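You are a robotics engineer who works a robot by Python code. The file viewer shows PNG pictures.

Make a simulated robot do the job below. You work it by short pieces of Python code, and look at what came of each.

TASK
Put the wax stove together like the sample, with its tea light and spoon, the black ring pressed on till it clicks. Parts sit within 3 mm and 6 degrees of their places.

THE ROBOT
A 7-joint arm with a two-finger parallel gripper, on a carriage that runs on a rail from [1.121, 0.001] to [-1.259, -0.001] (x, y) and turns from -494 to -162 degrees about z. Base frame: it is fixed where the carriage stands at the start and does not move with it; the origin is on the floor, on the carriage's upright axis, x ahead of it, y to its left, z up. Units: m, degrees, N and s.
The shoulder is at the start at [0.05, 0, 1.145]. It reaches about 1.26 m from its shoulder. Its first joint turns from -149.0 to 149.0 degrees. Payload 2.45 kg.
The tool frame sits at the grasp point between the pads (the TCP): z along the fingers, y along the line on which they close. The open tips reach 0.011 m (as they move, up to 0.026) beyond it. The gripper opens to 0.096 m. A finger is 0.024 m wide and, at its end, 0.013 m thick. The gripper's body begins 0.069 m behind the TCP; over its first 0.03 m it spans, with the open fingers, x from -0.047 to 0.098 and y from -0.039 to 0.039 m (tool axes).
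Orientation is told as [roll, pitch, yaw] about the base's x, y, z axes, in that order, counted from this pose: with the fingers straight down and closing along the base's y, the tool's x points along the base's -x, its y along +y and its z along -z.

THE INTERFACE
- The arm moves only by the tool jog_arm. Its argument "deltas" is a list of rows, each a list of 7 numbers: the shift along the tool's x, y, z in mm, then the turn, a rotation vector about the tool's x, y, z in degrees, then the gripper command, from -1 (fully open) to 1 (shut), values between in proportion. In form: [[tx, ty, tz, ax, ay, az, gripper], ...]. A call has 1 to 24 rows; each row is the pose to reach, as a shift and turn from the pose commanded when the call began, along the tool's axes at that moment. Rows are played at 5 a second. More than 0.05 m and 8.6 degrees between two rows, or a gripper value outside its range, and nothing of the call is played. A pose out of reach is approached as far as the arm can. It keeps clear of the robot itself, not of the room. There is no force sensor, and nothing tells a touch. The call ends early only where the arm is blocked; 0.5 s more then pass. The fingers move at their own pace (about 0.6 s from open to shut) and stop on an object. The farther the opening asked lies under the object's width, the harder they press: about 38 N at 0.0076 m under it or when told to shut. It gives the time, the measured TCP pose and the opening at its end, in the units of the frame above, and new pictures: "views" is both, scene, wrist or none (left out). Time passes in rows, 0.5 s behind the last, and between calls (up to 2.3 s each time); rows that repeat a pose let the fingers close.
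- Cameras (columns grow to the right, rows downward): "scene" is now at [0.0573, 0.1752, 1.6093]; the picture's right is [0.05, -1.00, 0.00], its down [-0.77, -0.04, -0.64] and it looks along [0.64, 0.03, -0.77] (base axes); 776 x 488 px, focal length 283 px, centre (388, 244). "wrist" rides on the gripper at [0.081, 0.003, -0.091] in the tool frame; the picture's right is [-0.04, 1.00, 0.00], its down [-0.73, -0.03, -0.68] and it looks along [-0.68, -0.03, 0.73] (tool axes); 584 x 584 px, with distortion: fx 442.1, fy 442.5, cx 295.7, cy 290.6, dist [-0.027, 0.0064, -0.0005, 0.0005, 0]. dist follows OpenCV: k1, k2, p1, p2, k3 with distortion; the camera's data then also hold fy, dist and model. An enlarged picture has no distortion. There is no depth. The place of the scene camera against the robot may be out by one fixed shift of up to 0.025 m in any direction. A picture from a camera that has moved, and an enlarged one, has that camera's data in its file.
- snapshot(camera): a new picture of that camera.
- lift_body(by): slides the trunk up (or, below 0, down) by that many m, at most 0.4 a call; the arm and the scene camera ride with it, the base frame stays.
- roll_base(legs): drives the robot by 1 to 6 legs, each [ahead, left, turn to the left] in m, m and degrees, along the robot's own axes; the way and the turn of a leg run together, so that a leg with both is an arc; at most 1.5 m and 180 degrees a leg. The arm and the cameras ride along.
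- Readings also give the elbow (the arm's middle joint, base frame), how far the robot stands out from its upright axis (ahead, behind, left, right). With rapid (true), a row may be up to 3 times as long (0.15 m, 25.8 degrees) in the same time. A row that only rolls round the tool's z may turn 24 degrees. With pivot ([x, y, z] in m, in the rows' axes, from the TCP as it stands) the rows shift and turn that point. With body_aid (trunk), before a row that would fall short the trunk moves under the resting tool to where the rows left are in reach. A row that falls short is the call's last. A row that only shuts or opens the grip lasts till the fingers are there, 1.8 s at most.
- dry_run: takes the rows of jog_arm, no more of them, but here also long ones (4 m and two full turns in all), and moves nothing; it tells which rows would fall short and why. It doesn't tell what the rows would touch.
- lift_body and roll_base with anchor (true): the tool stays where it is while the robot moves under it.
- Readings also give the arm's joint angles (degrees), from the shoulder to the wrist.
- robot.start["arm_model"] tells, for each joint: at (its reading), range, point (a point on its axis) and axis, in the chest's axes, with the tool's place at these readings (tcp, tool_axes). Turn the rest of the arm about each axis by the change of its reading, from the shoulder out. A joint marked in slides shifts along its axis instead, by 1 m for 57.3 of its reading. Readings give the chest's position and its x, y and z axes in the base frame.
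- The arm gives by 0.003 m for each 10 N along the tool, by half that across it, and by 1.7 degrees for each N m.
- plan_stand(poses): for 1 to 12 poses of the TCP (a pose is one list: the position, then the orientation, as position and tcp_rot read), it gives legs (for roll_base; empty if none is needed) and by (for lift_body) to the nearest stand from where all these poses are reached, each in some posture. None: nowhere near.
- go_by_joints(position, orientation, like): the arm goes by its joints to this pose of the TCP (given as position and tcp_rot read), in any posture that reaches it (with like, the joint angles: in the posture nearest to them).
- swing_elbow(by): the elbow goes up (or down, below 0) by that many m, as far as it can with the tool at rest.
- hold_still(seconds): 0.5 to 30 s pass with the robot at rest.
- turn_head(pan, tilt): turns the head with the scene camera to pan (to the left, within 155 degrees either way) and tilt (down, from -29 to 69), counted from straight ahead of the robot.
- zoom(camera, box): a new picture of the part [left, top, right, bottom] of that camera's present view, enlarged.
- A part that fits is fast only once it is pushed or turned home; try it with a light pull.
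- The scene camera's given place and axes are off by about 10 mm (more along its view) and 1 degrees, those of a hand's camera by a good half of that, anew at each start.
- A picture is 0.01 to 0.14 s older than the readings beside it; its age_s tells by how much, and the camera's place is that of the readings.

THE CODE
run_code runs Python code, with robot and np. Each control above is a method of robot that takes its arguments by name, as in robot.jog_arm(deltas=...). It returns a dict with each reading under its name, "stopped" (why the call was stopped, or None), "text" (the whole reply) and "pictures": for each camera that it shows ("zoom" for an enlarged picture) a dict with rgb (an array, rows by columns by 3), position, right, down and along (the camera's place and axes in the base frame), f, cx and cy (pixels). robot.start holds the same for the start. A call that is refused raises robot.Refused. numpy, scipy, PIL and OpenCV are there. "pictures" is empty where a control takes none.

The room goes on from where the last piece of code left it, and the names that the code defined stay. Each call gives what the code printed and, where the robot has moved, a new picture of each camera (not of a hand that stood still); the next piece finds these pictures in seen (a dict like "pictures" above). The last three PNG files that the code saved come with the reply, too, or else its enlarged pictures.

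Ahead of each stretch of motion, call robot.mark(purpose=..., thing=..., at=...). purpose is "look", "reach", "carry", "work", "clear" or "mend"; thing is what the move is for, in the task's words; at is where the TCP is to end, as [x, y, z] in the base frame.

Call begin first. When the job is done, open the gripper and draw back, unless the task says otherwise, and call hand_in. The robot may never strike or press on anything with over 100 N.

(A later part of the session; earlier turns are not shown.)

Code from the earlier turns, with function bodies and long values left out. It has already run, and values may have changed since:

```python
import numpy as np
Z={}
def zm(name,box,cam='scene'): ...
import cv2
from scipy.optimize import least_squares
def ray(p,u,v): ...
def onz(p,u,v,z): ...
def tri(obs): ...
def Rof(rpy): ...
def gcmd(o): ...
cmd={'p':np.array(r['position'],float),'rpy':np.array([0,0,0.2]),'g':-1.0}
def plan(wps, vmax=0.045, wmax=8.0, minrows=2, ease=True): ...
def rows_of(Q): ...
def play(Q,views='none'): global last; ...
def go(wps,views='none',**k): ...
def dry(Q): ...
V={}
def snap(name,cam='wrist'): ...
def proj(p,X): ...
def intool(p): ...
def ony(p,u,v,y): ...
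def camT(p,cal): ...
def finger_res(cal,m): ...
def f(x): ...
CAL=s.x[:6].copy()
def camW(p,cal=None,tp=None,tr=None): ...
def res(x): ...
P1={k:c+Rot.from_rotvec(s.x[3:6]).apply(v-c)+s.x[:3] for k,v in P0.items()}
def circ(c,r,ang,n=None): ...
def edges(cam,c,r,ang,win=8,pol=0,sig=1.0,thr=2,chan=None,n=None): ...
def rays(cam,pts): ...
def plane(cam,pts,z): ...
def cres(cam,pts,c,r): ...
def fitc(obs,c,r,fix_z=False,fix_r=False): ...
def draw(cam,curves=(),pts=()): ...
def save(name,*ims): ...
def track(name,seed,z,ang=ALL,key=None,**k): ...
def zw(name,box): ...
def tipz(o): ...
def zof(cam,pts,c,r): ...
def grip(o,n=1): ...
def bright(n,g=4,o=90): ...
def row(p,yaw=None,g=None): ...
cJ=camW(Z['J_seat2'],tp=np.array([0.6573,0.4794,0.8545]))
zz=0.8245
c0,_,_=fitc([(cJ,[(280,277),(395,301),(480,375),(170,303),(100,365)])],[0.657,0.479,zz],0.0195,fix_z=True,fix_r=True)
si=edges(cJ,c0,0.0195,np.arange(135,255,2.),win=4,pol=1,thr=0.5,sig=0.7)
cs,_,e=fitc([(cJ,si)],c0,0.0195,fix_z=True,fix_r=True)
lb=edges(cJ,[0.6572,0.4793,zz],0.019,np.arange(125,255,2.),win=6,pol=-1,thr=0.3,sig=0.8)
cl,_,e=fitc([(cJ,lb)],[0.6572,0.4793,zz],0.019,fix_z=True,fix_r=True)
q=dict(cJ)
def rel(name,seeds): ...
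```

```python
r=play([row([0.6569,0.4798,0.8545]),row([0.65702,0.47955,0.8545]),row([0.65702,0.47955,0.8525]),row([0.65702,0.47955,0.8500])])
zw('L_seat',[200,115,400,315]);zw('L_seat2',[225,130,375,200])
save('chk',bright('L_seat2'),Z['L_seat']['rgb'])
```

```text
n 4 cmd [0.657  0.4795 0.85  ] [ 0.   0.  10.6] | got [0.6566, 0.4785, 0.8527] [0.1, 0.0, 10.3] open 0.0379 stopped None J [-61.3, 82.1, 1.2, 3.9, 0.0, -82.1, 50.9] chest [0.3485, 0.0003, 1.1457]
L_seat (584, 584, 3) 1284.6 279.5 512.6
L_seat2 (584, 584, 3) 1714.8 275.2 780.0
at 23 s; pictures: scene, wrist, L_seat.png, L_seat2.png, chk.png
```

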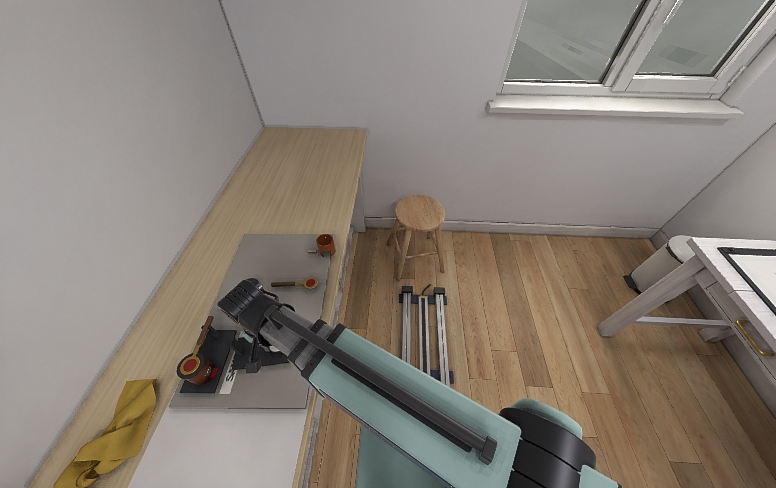

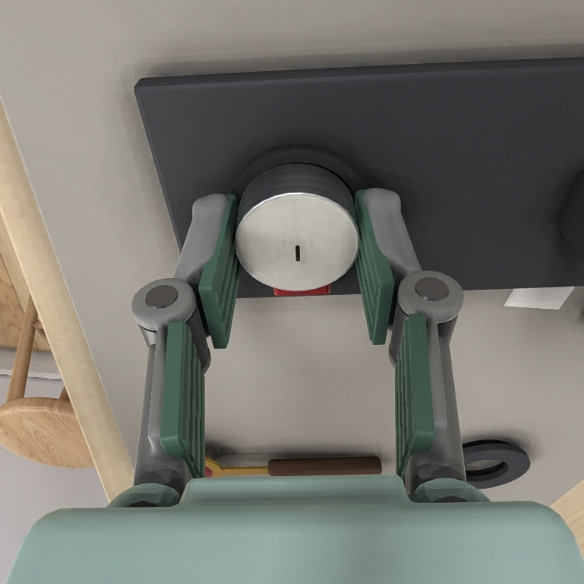

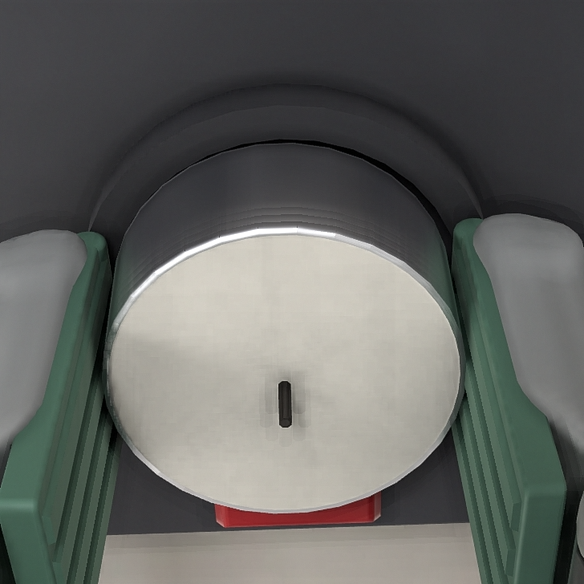

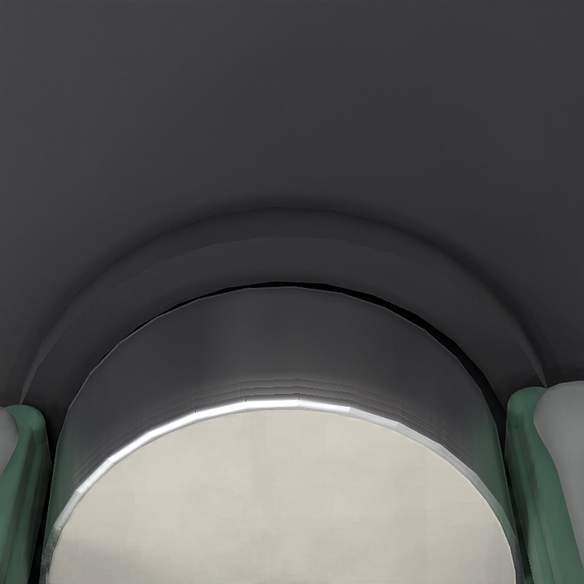

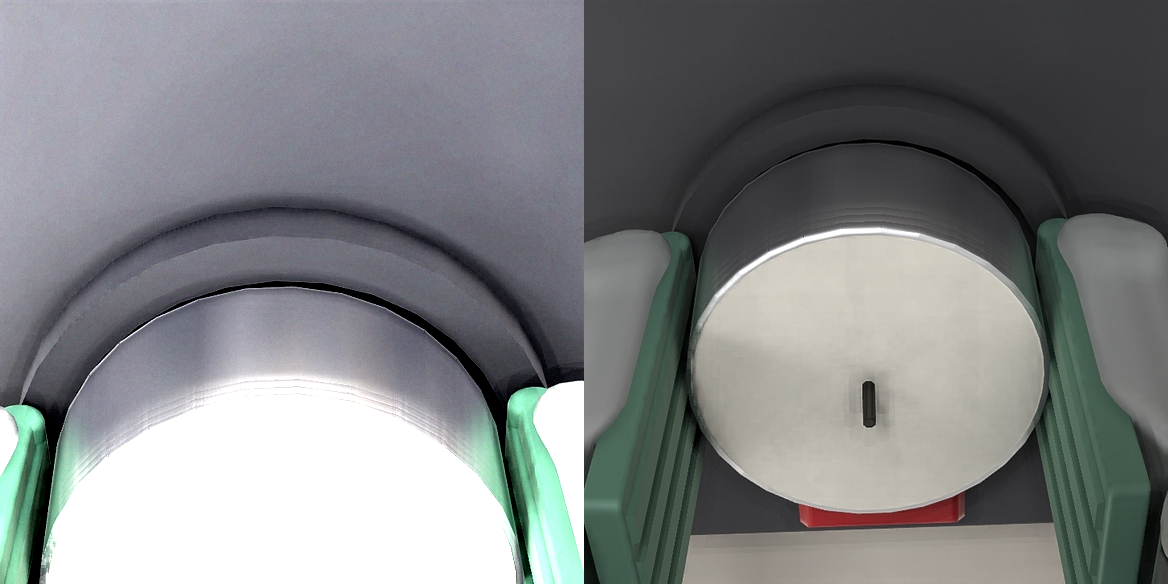

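```python
_=rel('L_seat2',[(38,362),(282,236),(522,348)])
r=play([row([0.65702,0.4798,0.8512]),row([0.6570,0.48005,0.8512]),row([0.6570,0.4803,0.8512]),row([0.6570,0.4803,0.8502])])
zw('M_seat',[200,115,400,315]);zw('M_seat2',[225,130,375,200])
save('chk',bright('M_seat2'),Z['M_seat']['rgb'])
```

```text
L_seat2 seat [0.6567 0.4799 0.8245] light [0.6569 0.4794 0.8245] [-0.2     0.4656  0.    ] 0.0345199933635687 0.04730820798153415
n 4 cmd [0.657  0.4803 0.8502] [ 0.   0.  10.6] | got [0.6567, 0.4785, 0.8527] [0.0, 0.0, 10.3] open 0.0379 stopped None J [-61.3, 82.1, 1.2, 3.9, 0.0, -82.2, 50.9] chest [0.3485, 0.0002, 1.1455]
M_seat (584, 584, 3) 1284.6 279.5 512.6
M_seat2 (584, 584, 3) 1714.8 275.2 780.0
at 24 s; pictures: scene, wrist, M_seat.png, M_seat2.png, chk.png
```

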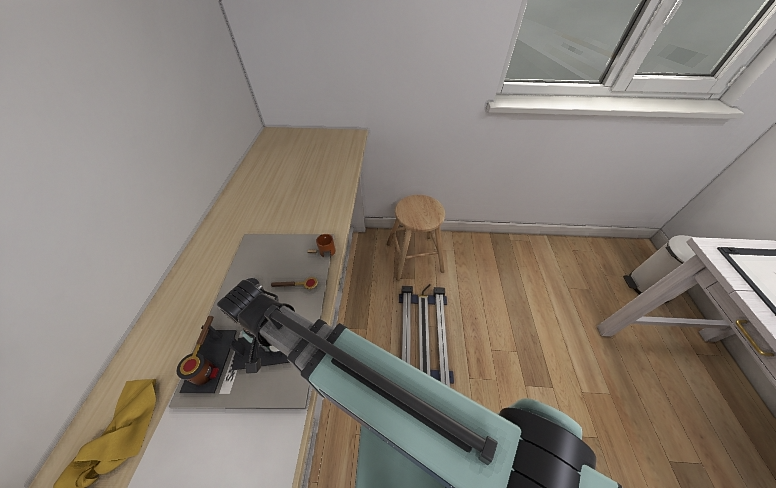

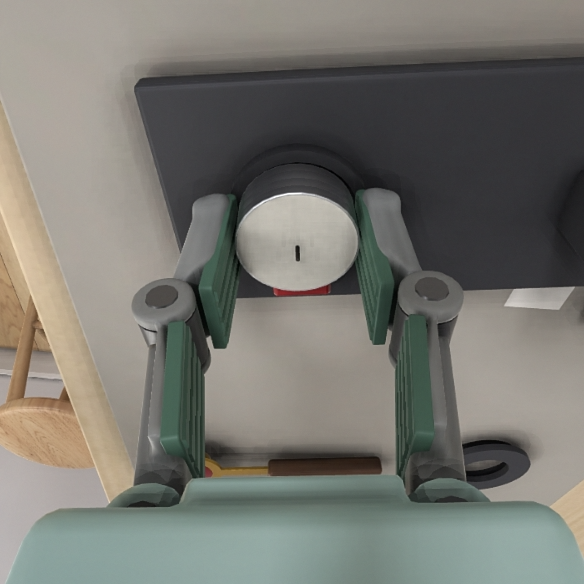

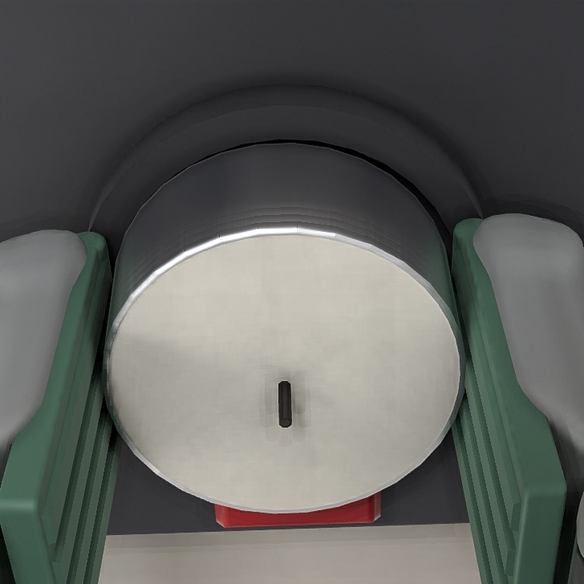

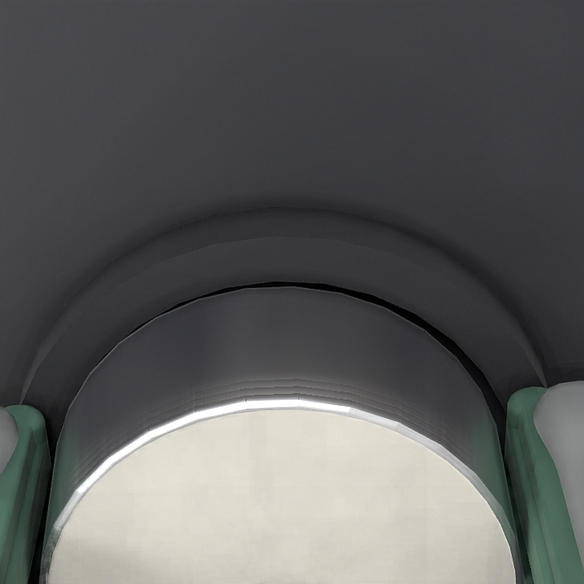

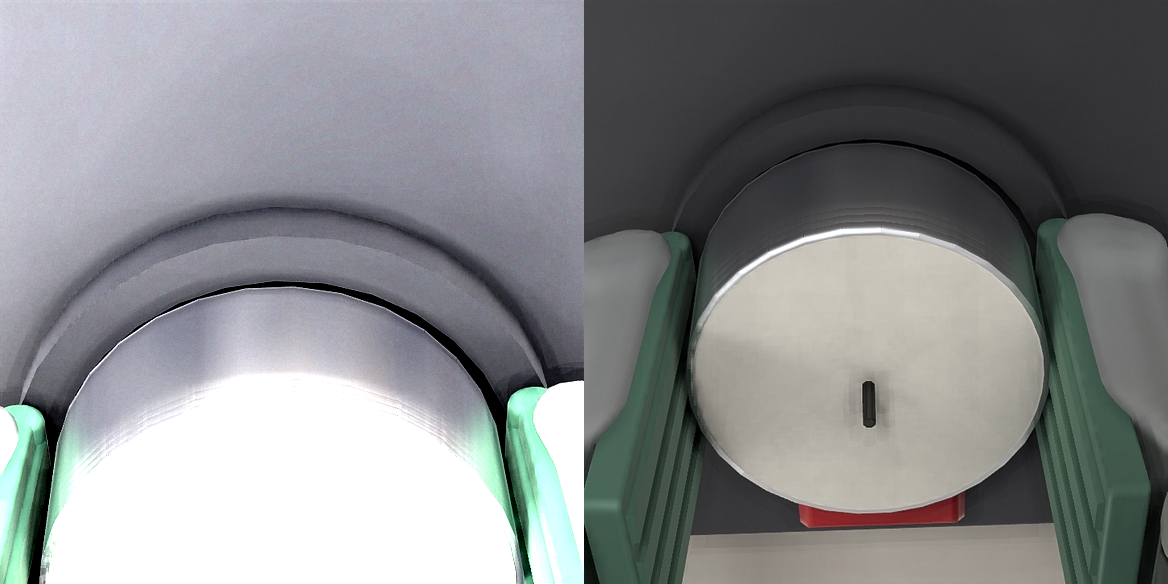

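```python
r=play([row([0.6569,0.4804,0.8516]),row([0.6569,0.4804,0.8522]),row([0.6569,0.4804,0.8527]),row([0.6569,0.4803,0.8527]),row([0.6569,0.4800,0.8505])])
zw('N_seat',[200,115,400,315]);zw('N_seat2',[225,130,375,200])
save('chk',bright('N_seat2'),Z['N_seat']['rgb'])
```

```text
n 5 cmd [0.6569 0.48   0.8505] [ 0.   0.  10.6] | got [0.658, 0.4798, 0.8533] [0.1, 0.0, 10.4] open 0.0379 stopped None J [-61.3, 82.1, 1.2, 3.9, 0.1, -82.1, 51.0] chest [0.3485, 0.0004, 1.1457]
N_seat (584, 584, 3) 1284.6 279.5 512.6
N_seat2 (584, 584, 3) 1714.8 275.2 780.0
at 25 s; pictures: scene, wrist, N_seat.png, N_seat2.png, chk.png
```

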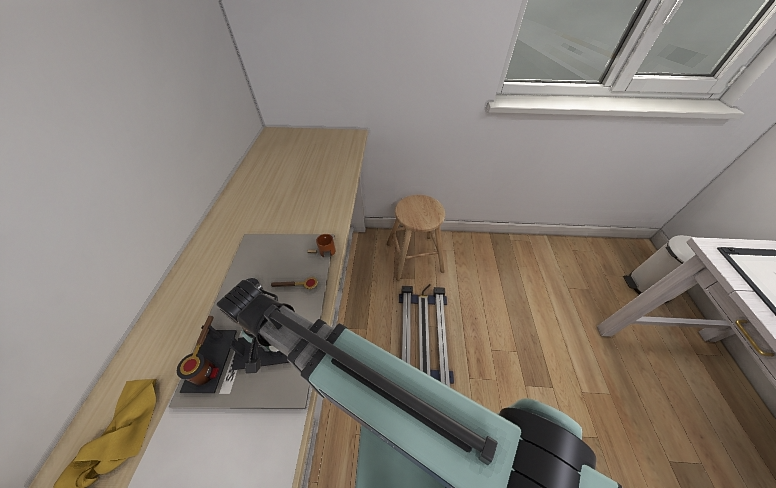

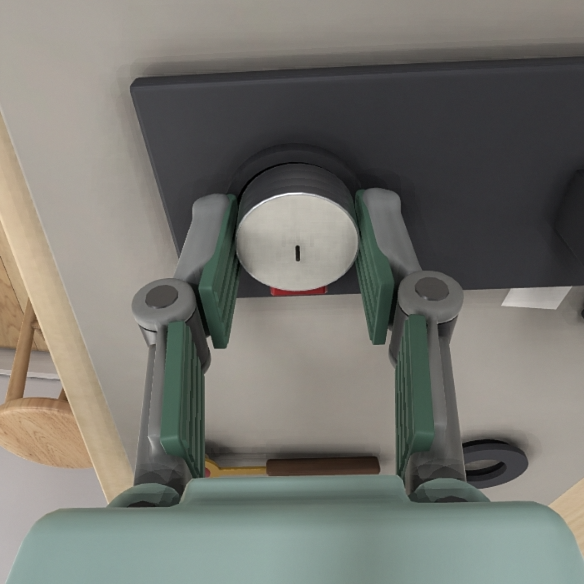

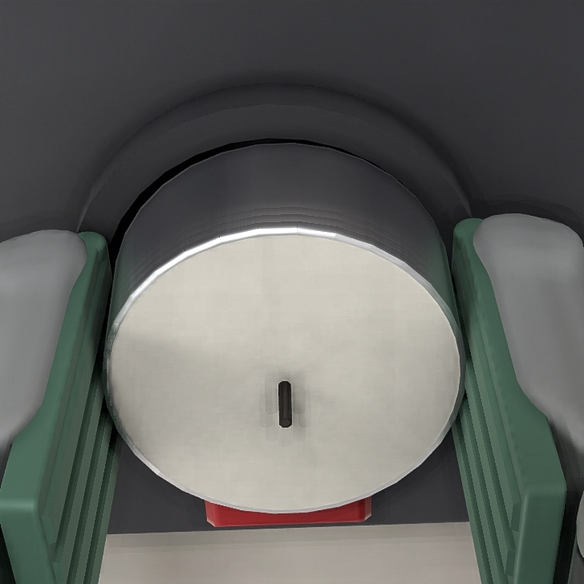

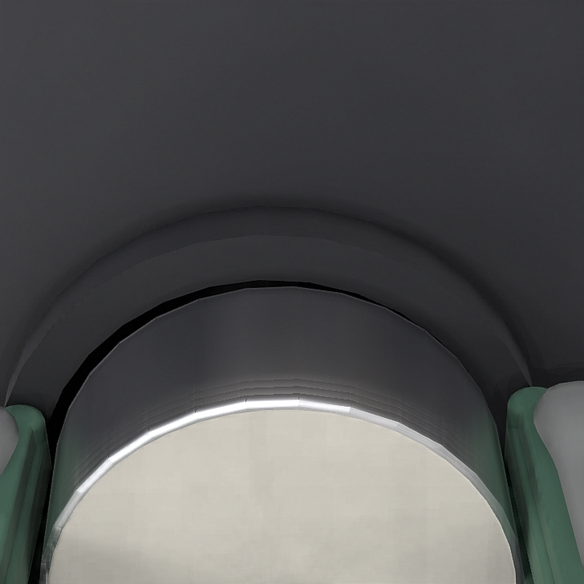

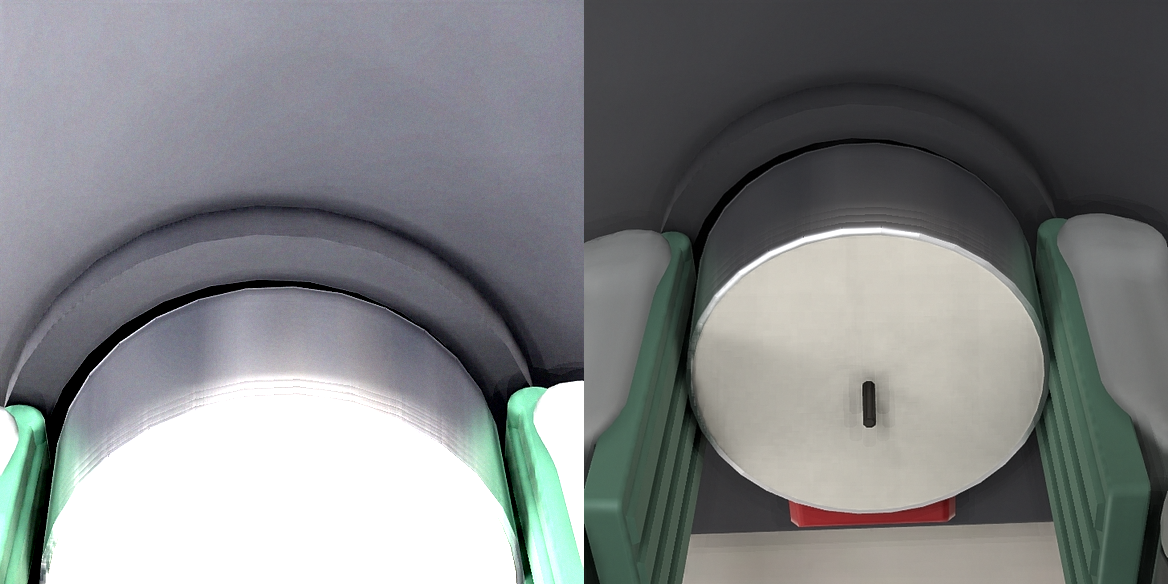

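```python
r=play([row([0.6575,0.4797,0.8526]),row([0.6581,0.4797,0.8530]),row([0.6581,0.4797,0.8520]),row([0.6578,0.4797,0.8500])])
zw('O_seat',[200,115,400,315]);zw('O_seat2',[225,130,375,200])
save('chk',bright('O_seat2'),Z['O_seat']['rgb'])
```

```text
n 4 cmd [0.6578 0.4797 0.85  ] [ 0.   0.  10.6] | got [0.6587, 0.4789, 0.8533] [0.1, 0.0, 10.3] open 0.0379 stopped None J [-61.2, 82.2, 1.2, 3.9, 0.1, -82.1, 50.9] chest [0.3485, 0.0004, 1.1456]
O_seat (584, 584, 3) 1284.6 279.5 512.6
O_seat2 (584, 584, 3) 1714.8 275.2 780.0
at 26 s; pictures: scene, wrist, O_seat.png, O_seat2.png, chk.png
```

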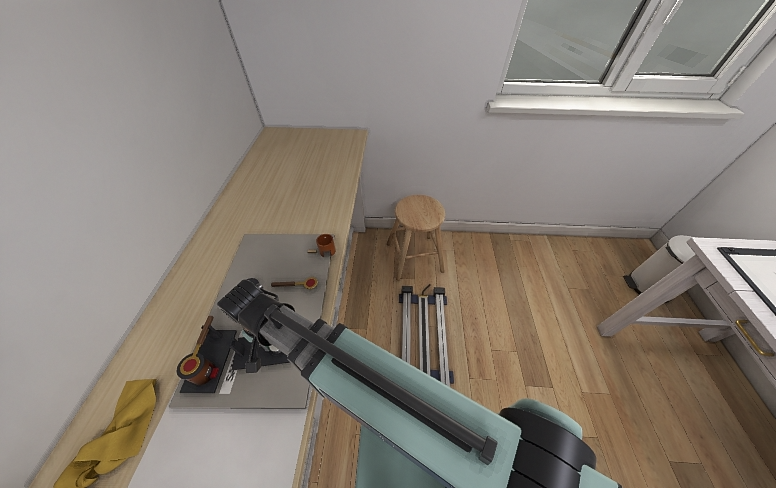

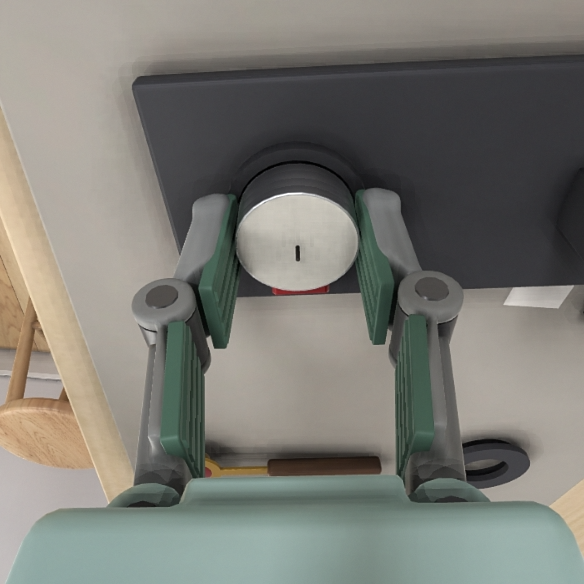

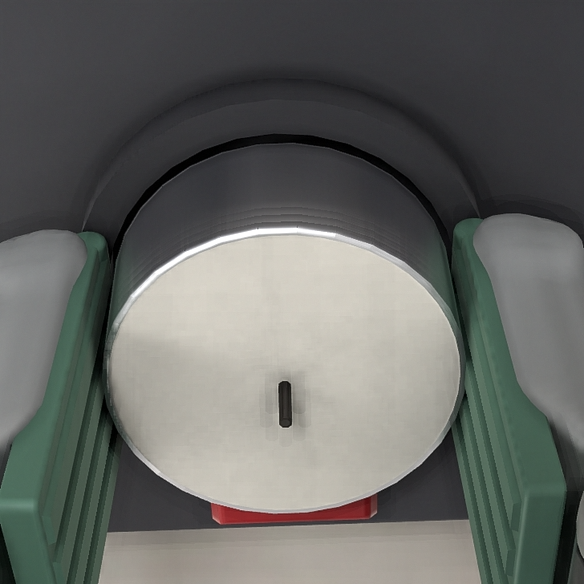

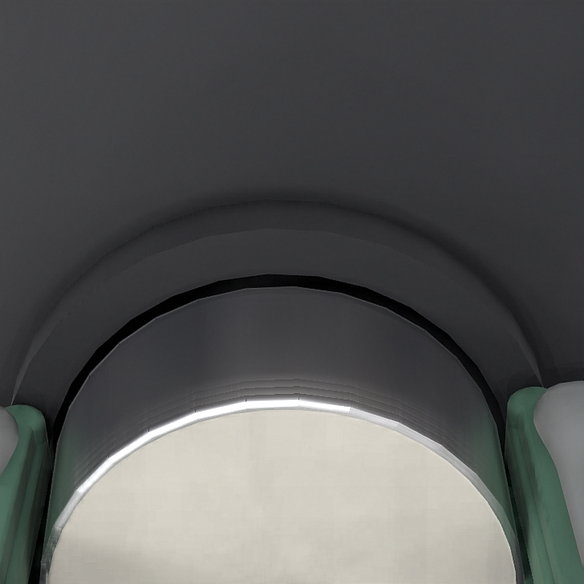

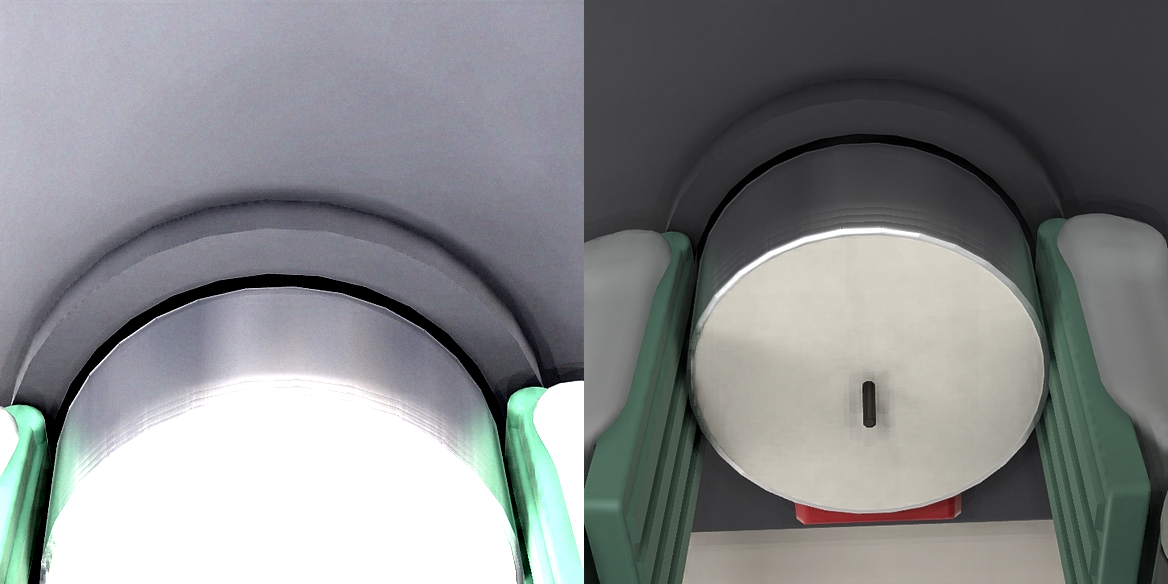

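```python
print(last['text'])
import os
print(sorted(os.listdir('.')))
print(robot.dry_run(deltas=[[0,0,3,0,0,0,cmd['g']]])['text'])
zm('v_1',[215,310,305,385]);zm('v_2',[190,355,226,391])
zw('O_all',[100,120,480,420])
```

```text
clock: 26.4
position: [0.6587, 0.4789, 0.8533]
tcp_rot: [0.1, 0.0, 10.3]
opening: 0.0379
joint angles: [-61.2, 82.2, 1.2, 3.9, 0.1, -82.1, 50.9]
elbow: [0.6151, 0.3944, 1.0852]
joints allow a turn about the tool's z of: [120.0, -220.0]
trunk travel left (down, up): [-0.65, 0.06]
robot x, y, heading: [0.3463, -0.0006, 0.3]
stands out: [0.983, 1.817, 0.528, 0.218]
chest position: [0.3485, 0.0004, 1.1456]
chest axes: [[1.0, 0.0038, 0.0002], [-0.0038, 1.0, 0.0002], [-0.0002, -0.0002, 1.0]]
head pan, tilt: [2.9, 50.3]
['.link', '.mark', '.new', '.shown', 'A_base.png', 'A_fl.png', 'A_fl_back.png', 'A_fl_tip.png', 'A_fr.png', 'A_fr_back.png', 'A_fr_tip.png', 'A_light.png', 'A_samp.png', 'A_spoon.png', 'B_f.png', 'B_lab.png', 'B_light.png', 'B_ring.png', 'C_lab.png', 'C_light.png', 'C_ring.png', 'C_top.png', 'D_light.png', 'D_spoon.png', 'E_light.png', 'F_light.png', 'G_edge.png', 'G_lab.png', 'G_seat.png', 'G_seat2.png', 'G_seat2b.png', 'G_spoon.png', 'H_lab.png', 'H_seat.png', 'H_seat2.png', 'H_seatb.png', 'I_l.png', 'I_r.png', 'I_seat.png', 'I_seat2.png', 'J_seat.png', 'J_seat2.png', 'K_seat.png', 'K_seat2.png', 'L_seat.png', 'L_seat2.png', 'M_seat.png', 'M_seat2.png', 'N_seat.png', 'N_seat2.png', 'O_seat.png', 'O_seat2.png', 'backs.png', 'chk.png', 'now.json', 'pics', 'printed.txt', 's_base.png', 's_body.png', 's_body2.png', 's_ring.png', 's_sample.png', 's_sample2.png', 's_wide.png', 't_base.png', 't_body.png', 't_ring.png', 't_sample.png', 't_sample2.png', 't_spoon.png', 'tips.png', 'u_1.png', 'w0_body.png', 'w0_edge.png']
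every row is in reach
v_1 (488, 776, 3) 1842.1 1220.9 -429.4
v_2 (488, 776, 3) 3837.7 2828.0 -1504.7
O_all (584, 584, 3) 674.0 301.0 323.5
at 26 s; pictures: scene, wrist, v_1.png, v_2.png, O_all.png
```

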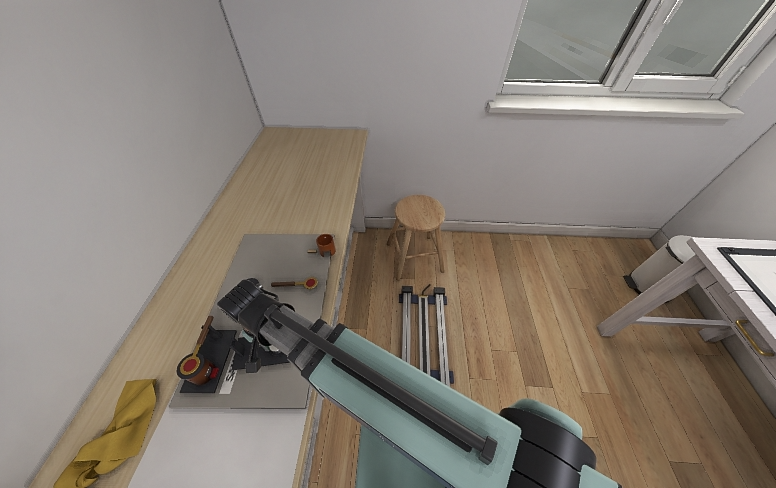

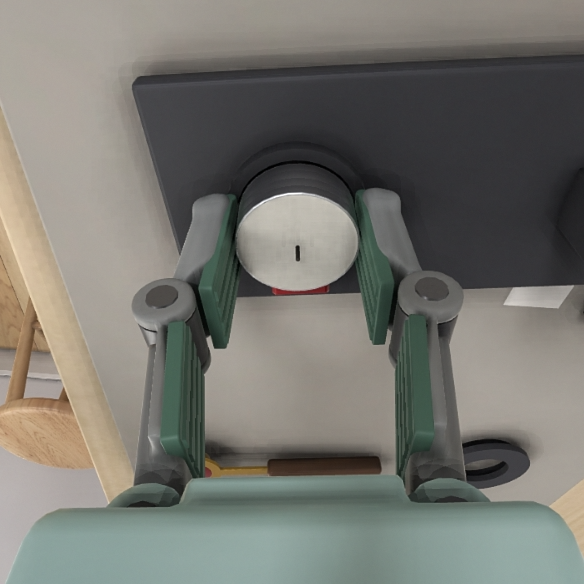

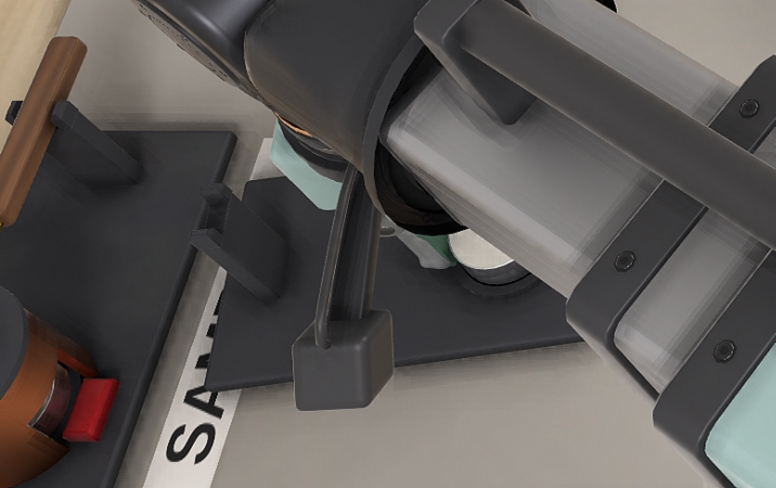

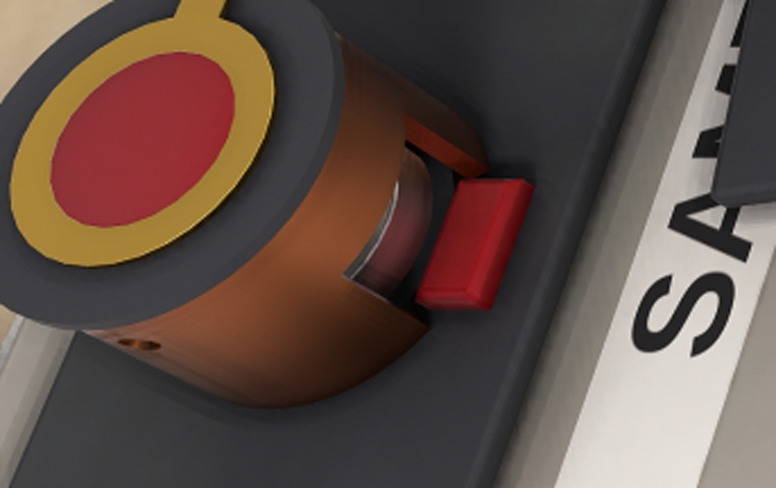

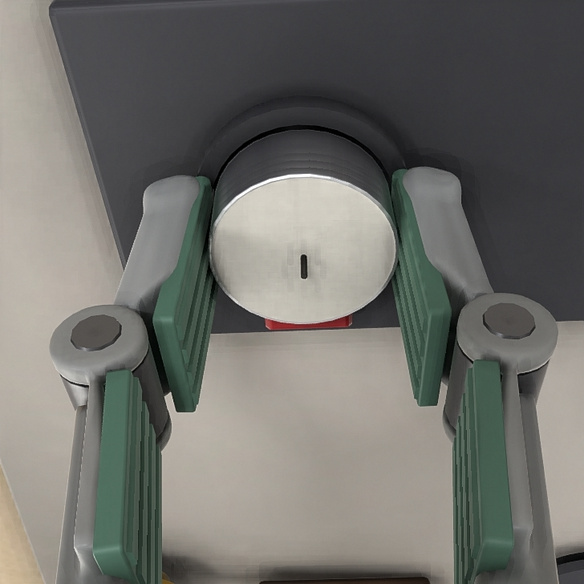

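```python
print(sorted(os.listdir('pics')))
zm('v_3',[262,338,292,362])
save('v_3b',bright('v_3',3,50))
```

```text
['000_scene.json', '000_scene.png', '000_wrist.json', '000_wrist.png', '001_scene.json', '001_scene.png', '001_wrist.json', '001_wrist.png', '002_zoom.json', '002_zoom.png', '003_zoom.json', '003_zoom.png', '004_zoom.json', '004_zoom.png', '005_zoom.json', '005_zoom.png', '006_zoom.json', '006_zoom.png', '007_zoom.json', '007_zoom.png', '008_zoom.json', '008_zoom.png', '009_zoom.json', '009_zoom.png', '010_zoom.json', '010_zoom.png', '011_zoom.json', '011_zoom.png', '013_scene.json', '013_scene.png', '014_scene.json', '014_scene.png', '014_wrist.json', '014_wrist.png', '015_zoom.json', '015_zoom.png', '016_zoom.json', '016_zoom.png', '017_zoom.json', '017_zoom.png', '018_zoom.json', '018_zoom.png', '019_zoom.json', '019_zoom.png', '020_zoom.json', '020_zoom.png', '023_wrist.json', '023_wrist.png', '024_scene.json', '024_scene.png', '024_wrist.json', '024_wrist.png', '025_zoom.json', '025_zoom.png', '026_zoom.json', '026_zoom.png', '027_zoom.json', '027_zoom.png', '028_zoom.json', '028_zoom.png', '029_zoom.json', '029_zoom.png', '030_zoom.json', '030_zoom.png', '031_zoom.json', '031_zoom.png', '032_zoom.json', '032_zoom.png', '033_zoom.json', '033_zoom.png', '034_zoom.json', '034_zoom.png', '036_wrist.json', '036_wrist.png', '037_zoom.json', '037_zoom.png', '038_zoom.json', '038_zoom.png', '039_scene.json', '039_scene.png', '039_wrist.json', '039_wrist.png', '040_zoom.json', '040_zoom.png', '041_zoom.json', '041_zoom.png', '043_zoom.json', '043_zoom.png', '044_scene.json', '044_scene.png', '044_wrist.json', '044_wrist.png', '045_zoom.json', '045_zoom.png', '046_zoom.json', '046_zoom.png', '047_zoom.json', '047_zoom.png', '048_zoom.json', '048_zoom.png', '050_zoom.json',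 '050_zoom.png', '051_scene.json', '051_scene.png', '051_wrist.json', '051_wrist.png', '052_zoom.json', '052_zoom.png', '054_zoom.json', '054_zoom.png', '055_scene.json', '055_scene.png', '055_wrist.json', '055_wrist.png', '057_zoom.json', '057_zoom.png', '058_scene.json', '058_scene.png', '058_wrist.json', '058_wrist.png', '060_zoom.json', '060_zoom.png', '061_scene.json', '061_scene.png', '061_wrist.json', '061_wrist.png', '062_zoom.json', '062_zoom.png', '063_zoom.json', '063_zoom.png', '064_zoom.json', '064_zoom.png', '065_zoom.json', '065_zoom.png', '067_zoom.json', '067_zoom.png', '068_zoom.json', '068_zoom.png', '069_scene.json', '069_scene.png', '069_wrist.json', '069_wrist.png', '070_zoom.json', '070_zoom.png', '072_zoom.json', '072_zoom.png', '073_zoom.json', '073_zoom.png', '074_scene.json', '074_scene.png', '074_wrist.json', '074_wrist.png', '075_zoom.json', '075_zoom.png', '076_zoom.json', '076_zoom.png', '078_zoom.json', '078_zoom.png', '079_zoom.json', '079_zoom.png', '080_scene.json', '080_scene.png', '080_wrist.json', '080_wrist.png', '082_zoom.json', '082_zoom.png', '083_zoom.json', '083_zoom.png', '084_scene.json', '084_scene.png', '084_wrist.json', '084_wrist.png', '086_zoom.json', '086_zoom.png', '087_zoom.json', '087_zoom.png', '088_scene.json', '088_scene.png', '088_wrist.json', '088_wrist.png', '090_zoom.json', '090_zoom.png', '091_zoom.json', '091_zoom.png', '092_scene.json', '092_scene.png', '092_wrist.json', '092_wrist.png', '094_zoom.json', '094_zoom.png', '095_zoom.json', '095_zoom.png', '096_scene.json', '096_scene.png', '096_wrist.json', '096_wrist.png', '098_zoom.json', '098_zoom.png', '099_zoom.json', '099_zoom.png', '100_scene.json', '100_scene.png', '100_wrist.json', '100_wrist.png', '102_zoom.json', '102_zoom.png', '103_zoom.json', '103_zoom.png',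 '104_zoom.json', '104_zoom.png', '105_scene.json', '105_scene.png', '105_wrist.json', '105_wrist.png']
v_3 (488, 776, 3) 4529.7 2164.0 -1452.0
at 26 s; pictures: v_3.png, v_3b.png
```

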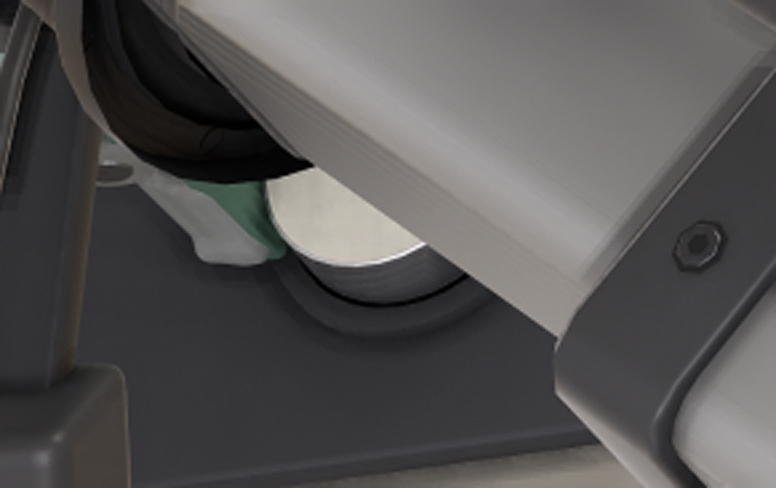

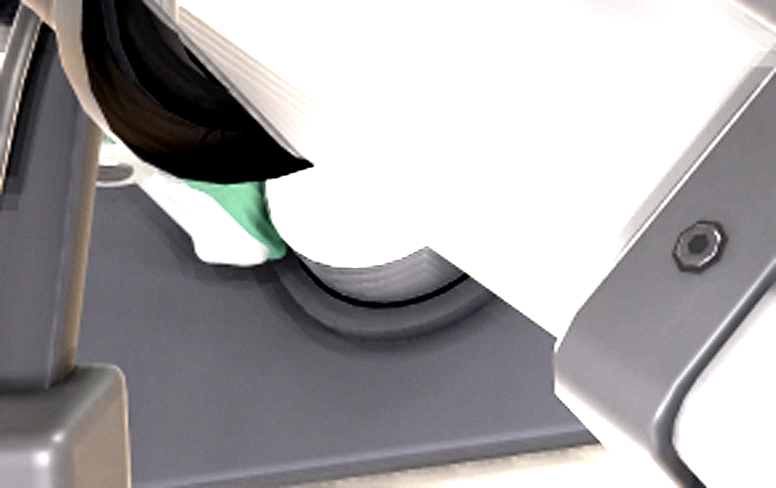

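```python
names={'H':'069','I':'074','J':'080','K':'084','L':'088','M':'092','N':'096','O':'100'}
ims={k:cv2.cvtColor(cv2.imread(f'pics/{v}_wrist.png'),cv2.COLOR_BGR2GRAY) for k,v in names.items()}
base=dict(V['B']);base['tp']=np.array([0.6578,0.4797,0.8535]);base['tr']=np.array([0,0,10.6])
cO=camW(base)
feat=[((134,84),0.8175),((141,76),0.8115),((504,305),0.81),((560,307),0.81),((573,286),0.8135),((270,466),0.819),((380,465),0.816),((528,462),0.819),((500,460),0.819),((273,291),0.826),((329,289),0.826),((30,402),0.45),((62,400),0.45),((25,362),0.1),((38,330),0.1),((80,462),0.45),((555,218),0.818)]
pts=np.array([f[0] for f in feat],np.float32);X=np.array([onz(cO,*f[0],f[1]) for f in feat])
for k in 'HIJKLMN':
    def nrm(a): a=a.astype(np.float32);return np.clip((a-cv2.GaussianBlur(a,(0,0),8))*2+128,0,255).astype(np.uint8)
    q,st,er=cv2.calcOpticalFlowPyrLK(nrm(ims['O']),nrm(ims[k]),pts.reshape(-1,1,2),None,winSize=(13,13),maxLevel=2)
    q=q.reshape(-1,2)
    def f(x): return np.r_[(proj(camW(base,tp=base['tp']+x[:3],tr=base['tr']+x[3:]),X)-q).ravel(),x[3:]/0.5]
    s=least_squares(f,np.zeros(6),loss='cauchy',f_scale=0.3,x_scale=[.001]*3+[.1]*3)
    print(k,np.round(s.x[:3]*1000,2),np.round(s.x[3:],2),np.median(np.abs(f(s.x))).round(2))
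```

```text
H [-2.31 -0.14  5.13] [-0.02  0.01  0.03] 0.14
I [-1.3  -0.47  0.03] [-0.06 -0.07  0.02] 0.11
J [-0.2  -0.41  0.1 ] [-0.04 -0.05  0.02] 0.1
K [-1.13  0.32  0.05] [-0.03 -0.02  0.07] 0.14
L [-0.59 -0.53  0.14] [-0.09 -0.04  0.03] 0.11
M [-0.57 -0.51  0.11] [-0.12 -0.01  0.03] 0.09
N [-0.6   0.61  0.04] [-0.   -0.01  0.05] 0.08
at 26 s; pictures: none, as the robot has not moved
```

```python
robot.mark(purpose='clear',thing='tea light',at=[0.6572,0.4796,0.854])
r=play([row([0.6572,0.4796,0.8535]),row([0.6572,0.4796,0.8535],g=gcmd(0.052))])
zw('P_seat',[200,115,400,315]);zw('P_seat2',[225,130,375,200])
save('chk',bright('P_seat2'),Z['P_seat']['rgb'])
```

```text
n 2 cmd [0.6572 0.4796 0.8535] [ 0.   0.  10.6] | got [0.6565, 0.4799, 0.8535] [0.1, 0.0, 10.3] open 0.0528 stopped None J [-61.3, 82.2, 1.2, 3.9, 0.1, -82.2, 51.0] chest [0.3487, 0.0006, 1.1455]
P_seat (584, 584, 3) 1284.6 279.5 512.6
P_seat2 (584, 584, 3) 1714.8 275.2 780.0
at 28 s; pictures: scene, wrist, P_seat.png, P_seat2.png, chk.png
```

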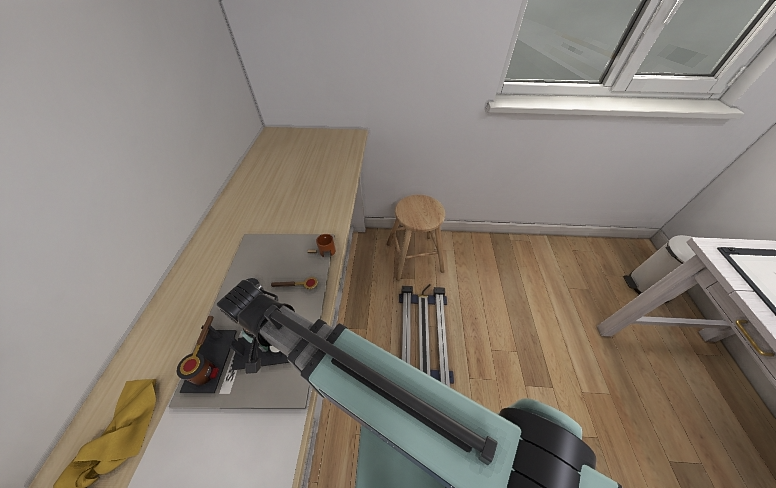

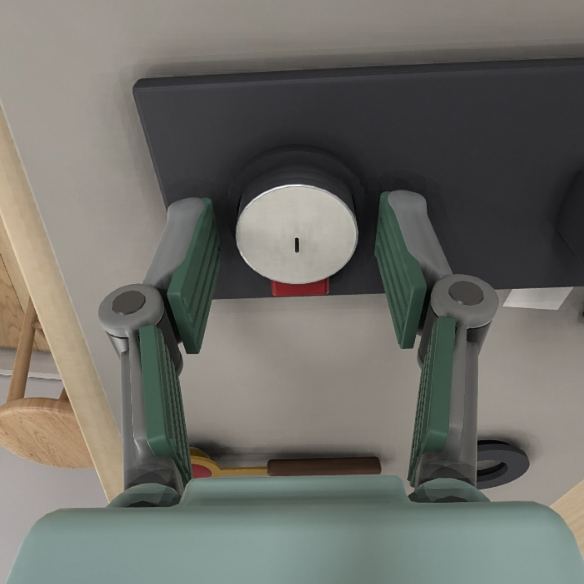

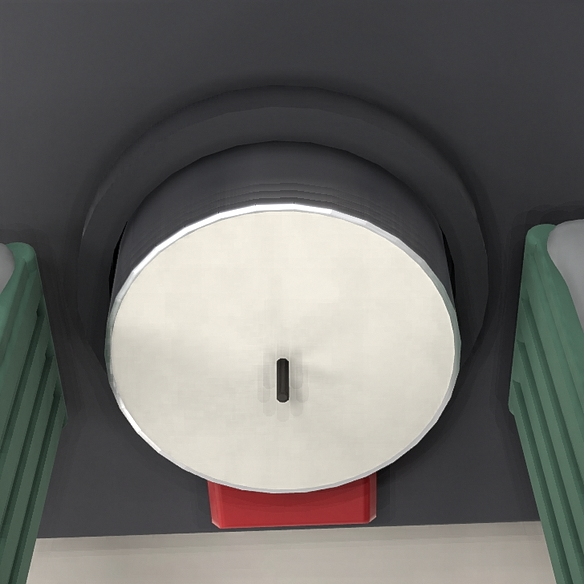

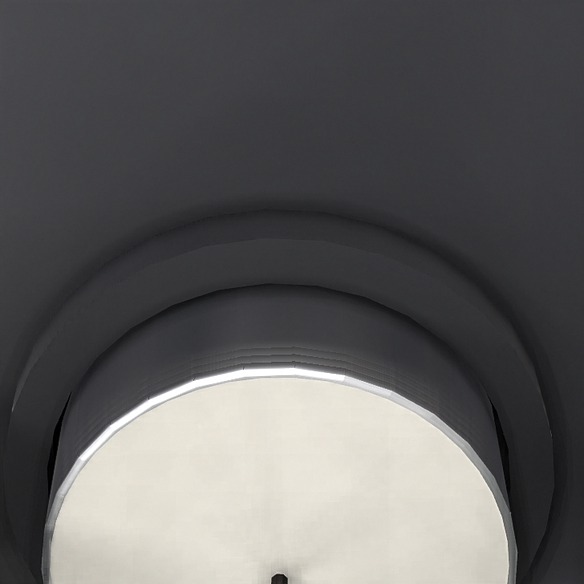

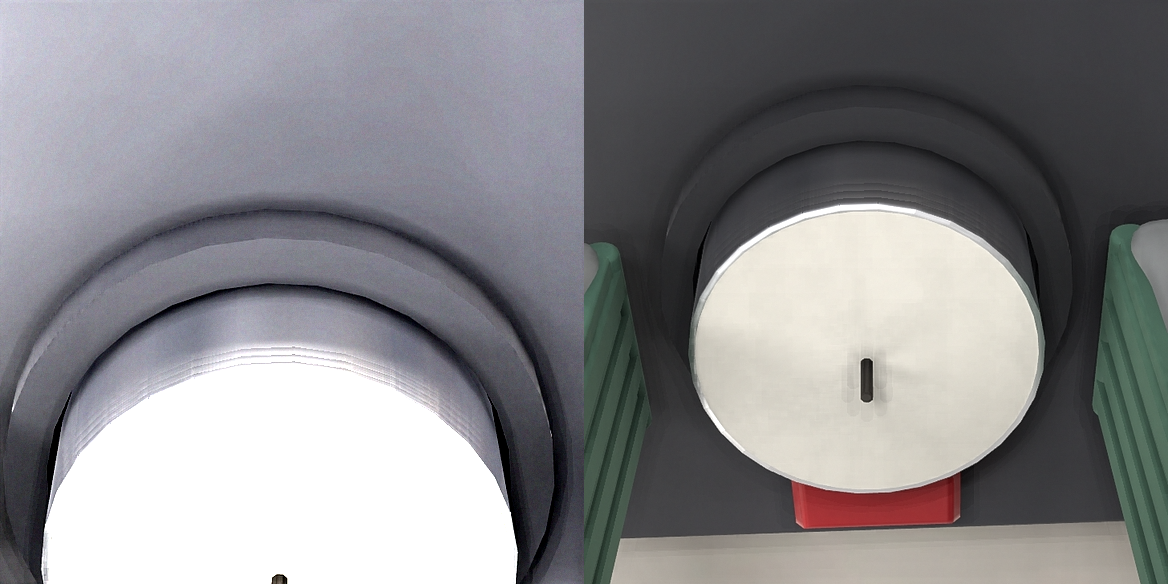

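```python
cP=camW(Z['P_seat'])
pl=track('P_seat',[(107,349),(282,204),(461,349),(283,493)],0.835,key='light',ang=np.r_[np.arange(120,260,3.),np.arange(-60,80,3.)],pol=-1)
cl,_,e=fitc([pl],[0.657,0.48,0.835],0.019,fix_r=True);print('light top',cl,e)
c2=camW(Z['P_seat2'])
pin=[(275,284),(180,303),(370,303),(100,358),(440,345),(70,398),(49,470),(509,450),(495,400),(510,490)]
print('seat inner',fitc([(c2,pin)],[0.657,0.48,0.824],0.0195,fix_r=True))
pout=[(280,238),(12,415),(30,368),(552,430),(540,390),(515,350),(553,490),(3,490)]
print('seat outer',fitc([(c2,pout)],[0.657,0.48,0.824],0.02315,fix_r=True))
print('red far corners',plane(cP,[(212,522),(376,518)],0.826),plane(cP,[(220,527),(368,523)],0.826))
zw('P_f',[90,170,500,370])
for y,pts in [(-0.0264,[(0,0)])]: pass
print(ony(camT(Z['P_seat'],CAL),33,247,-0.0264),ony(camT(Z['P_seat'],CAL),66,417,-0.0264),ony(camT(Z['P_seat'],CAL),528,229,0.0264),ony(camT(Z['P_seat'],CAL),508,409,0.0264))
```

```text
P_seat light [0.6578 0.4795 0.835 ] 0.01909 0.027 94
light top [0.6574 0.4795 0.8356] 0.026670769579193246
seat inner (array([0.6568, 0.4795, 0.825 ]), 0.0195, np.float64(0.0786126058960647))
seat outer (array([0.6564, 0.4793, 0.8255]), 0.02315, np.float64(0.07614532122557534))
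red far corners [[0.6912 0.4753 0.826 ]
 [0.6874 0.4962 0.826 ]] [[0.6919 0.4764 0.826 ]
 [0.6884 0.4954 0.826 ]]
P_f (584, 584, 3) 625.3 293.1 321.2
[ 0.0102 -0.0264  0.0259] [-0.013  -0.0264  0.0257] [0.0098 0.0264 0.0267] [-0.0151  0.0264  0.0273]
at 28 s; pictures: P_f.png
```

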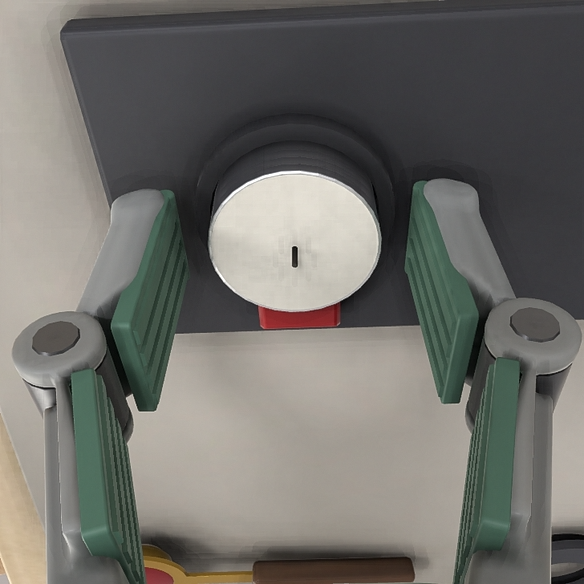

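```python
SEAT=np.array([0.6568,0.4795,0.8248])
def tipz(o): return 0.0295-0.06*(1-np.sqrt(1-((o/2-0.008)/0.06)**2))
print(P1['body top'])
robot.mark(purpose='reach',thing='stove body (copper tube)',at=[0.996,0.415,0.868])
r=go([([0.662,0.479,0.885],10.6,gcmd(0.058)),([0.80,0.452,0.94],11,gcmd(0.072)),([0.975,0.418,0.945],12,gcmd(0.078)),([0.996,0.415,0.925],12,gcmd(0.078))])
zw('Q_body',[160,20,440,300])
```

```text
[0.9953 0.4146 0.8699]
n 11 cmd [0.996 0.415 0.925] [ 0.  0. 12.] | got [0.9965, 0.4157, 0.9262] [0.0, -0.2, 12.1] open 0.0777 stopped None J [-34.5, 89.8, 6.5, 8.9, 0.0, -89.7, 22.6] chest [0.3487, 0.0006, 1.1455]
Q_body (584, 584, 3) 912.1 283.2 564.1
at 30 s; pictures: scene, wrist, Q_body.png
```

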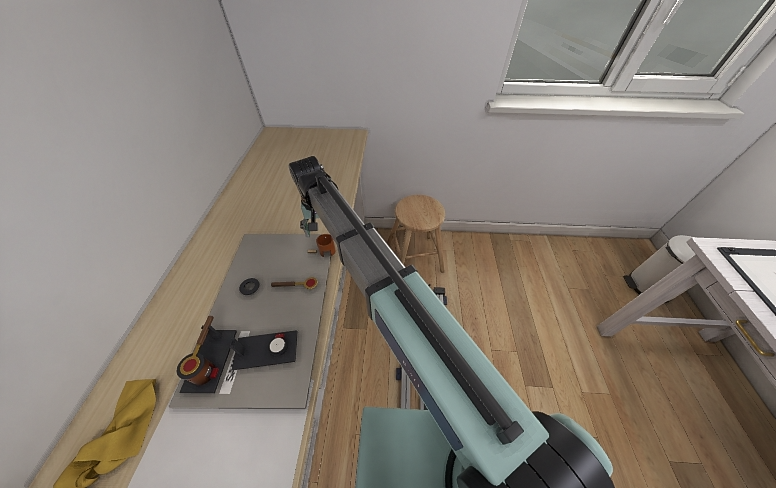

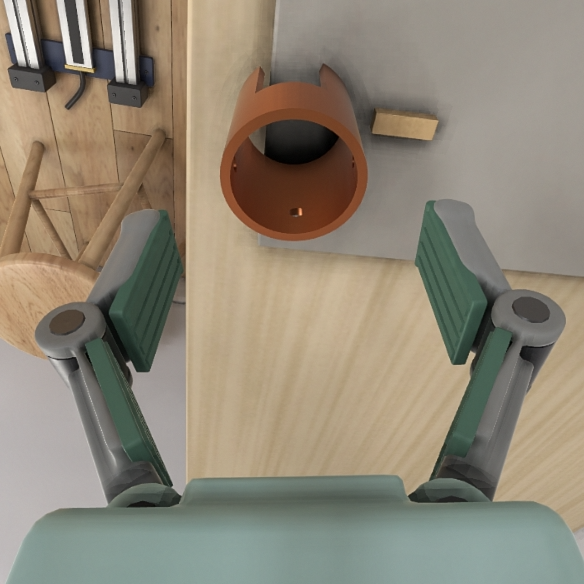

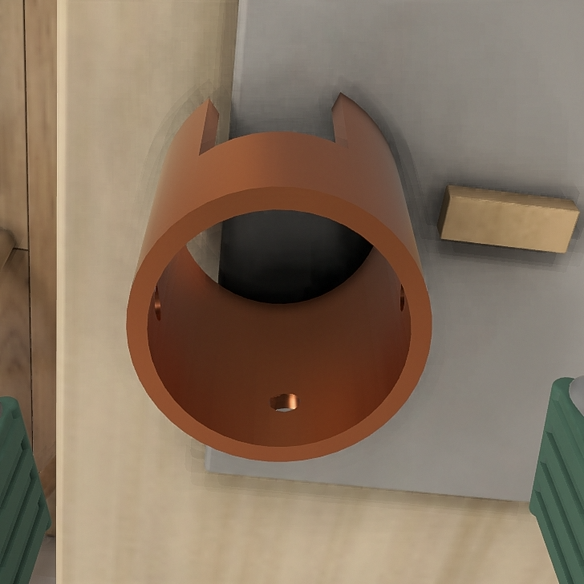

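```python
zw('Q_body2',[205,55,385,245])
cQ=camW(Z['Q_body'])
zt=0.8715
to=track('Q_body',[(126,325),(279,461),(432,325),(170,420),(390,420)],zt,key='out',ang=np.arange(-80,105,3.),pol=0,chan=[1,-0.5,-0.5],thr=0.5)
ti=track('Q_body',[(147,325),(279,209),(411,325),(279,446)],zt,key='in',ang=np.arange(0,360,3.),pol=0,thr=0.5)
co,ro,_=fitc([to],[0.996,0.415,zt],0.027,fix_z=True)
print('bottom z (inner far)',zof(cQ,[(280,303),(230,290),(330,291)],co,0.0236))
for z_ in (0.8095,0.8105):
    w=plane(cQ,[(209,96),(342,92)],z_);print(w,np.linalg.norm(w[0]-w[1]),np.degrees(np.arctan2(*(w[1]-w[0])[[1,0]]))-90,np.linalg.norm(w[:,:2]-co[:2],axis=1))
w=plane(cQ,[(199,154),(336,142)],0.8455);print(w,np.linalg.norm(w[0]-w[1]),np.degrees(np.arctan2(*(w[1]-w[0])[[1,0]]))-90,np.linalg.norm(w[:,:2]-co[:2],axis=1))
# size from the scene views
sb=[]
for n,sd_ in[('s_body2',[(327,152),(421,89),(515,135),(470,98),(360,107)]),('t_body',[(317,180),(430,93),(525,160),(490,107),(350,122)])]:
    sb.append(track(n,sd_,0.8982,key='out',ang=np.arange(-70,100,4.),pol=0,chan=[1,-0.5,-0.5],thr=0.5))
print(fitc(sb,[1.0,0.418,0.898],0.027))
save('chk',draw(cQ,pts=[to[1],ti[1]]),Z['Q_body2']['rgb'])
```

```text
Q_body2 (584, 584, 3) 1347.5 294.3 722.8
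Q_body out [0.9964 0.4138 0.8715] 0.02728 0.007 62
Q_body in [0.9965 0.4138 0.8715] 0.02353 0.041 120
bottom z (inner far) 0.900351807779495
[[0.9767 0.3953 0.8095]
 [0.9711 0.423  0.8095]] 0.028201088378842866 11.338080550528616 [0.0271 0.0269]
[[0.9764 0.3953 0.8105]
 [0.9709 0.4228 0.8105]] 0.02806626206582972 11.338080550528517 [0.0273 0.0271]
[[0.9762 0.3955 0.8455]
 [0.9699 0.4198 0.8455]] 0.025083193739981975 14.546618967343946 [0.0273 0.0272]
s_body2 out [1.0002 0.4188 0.8982] 0.0278 0.043 43
t_body out [1.0007 0.4188 0.8982] 0.02775 0.039 43
(array([1.0014, 0.4191, 0.8973]), np.float64(0.027809701642515623), np.float64(0.038958478282290904))
at 30 s; pictures: Q_body2.png, chk.png
```

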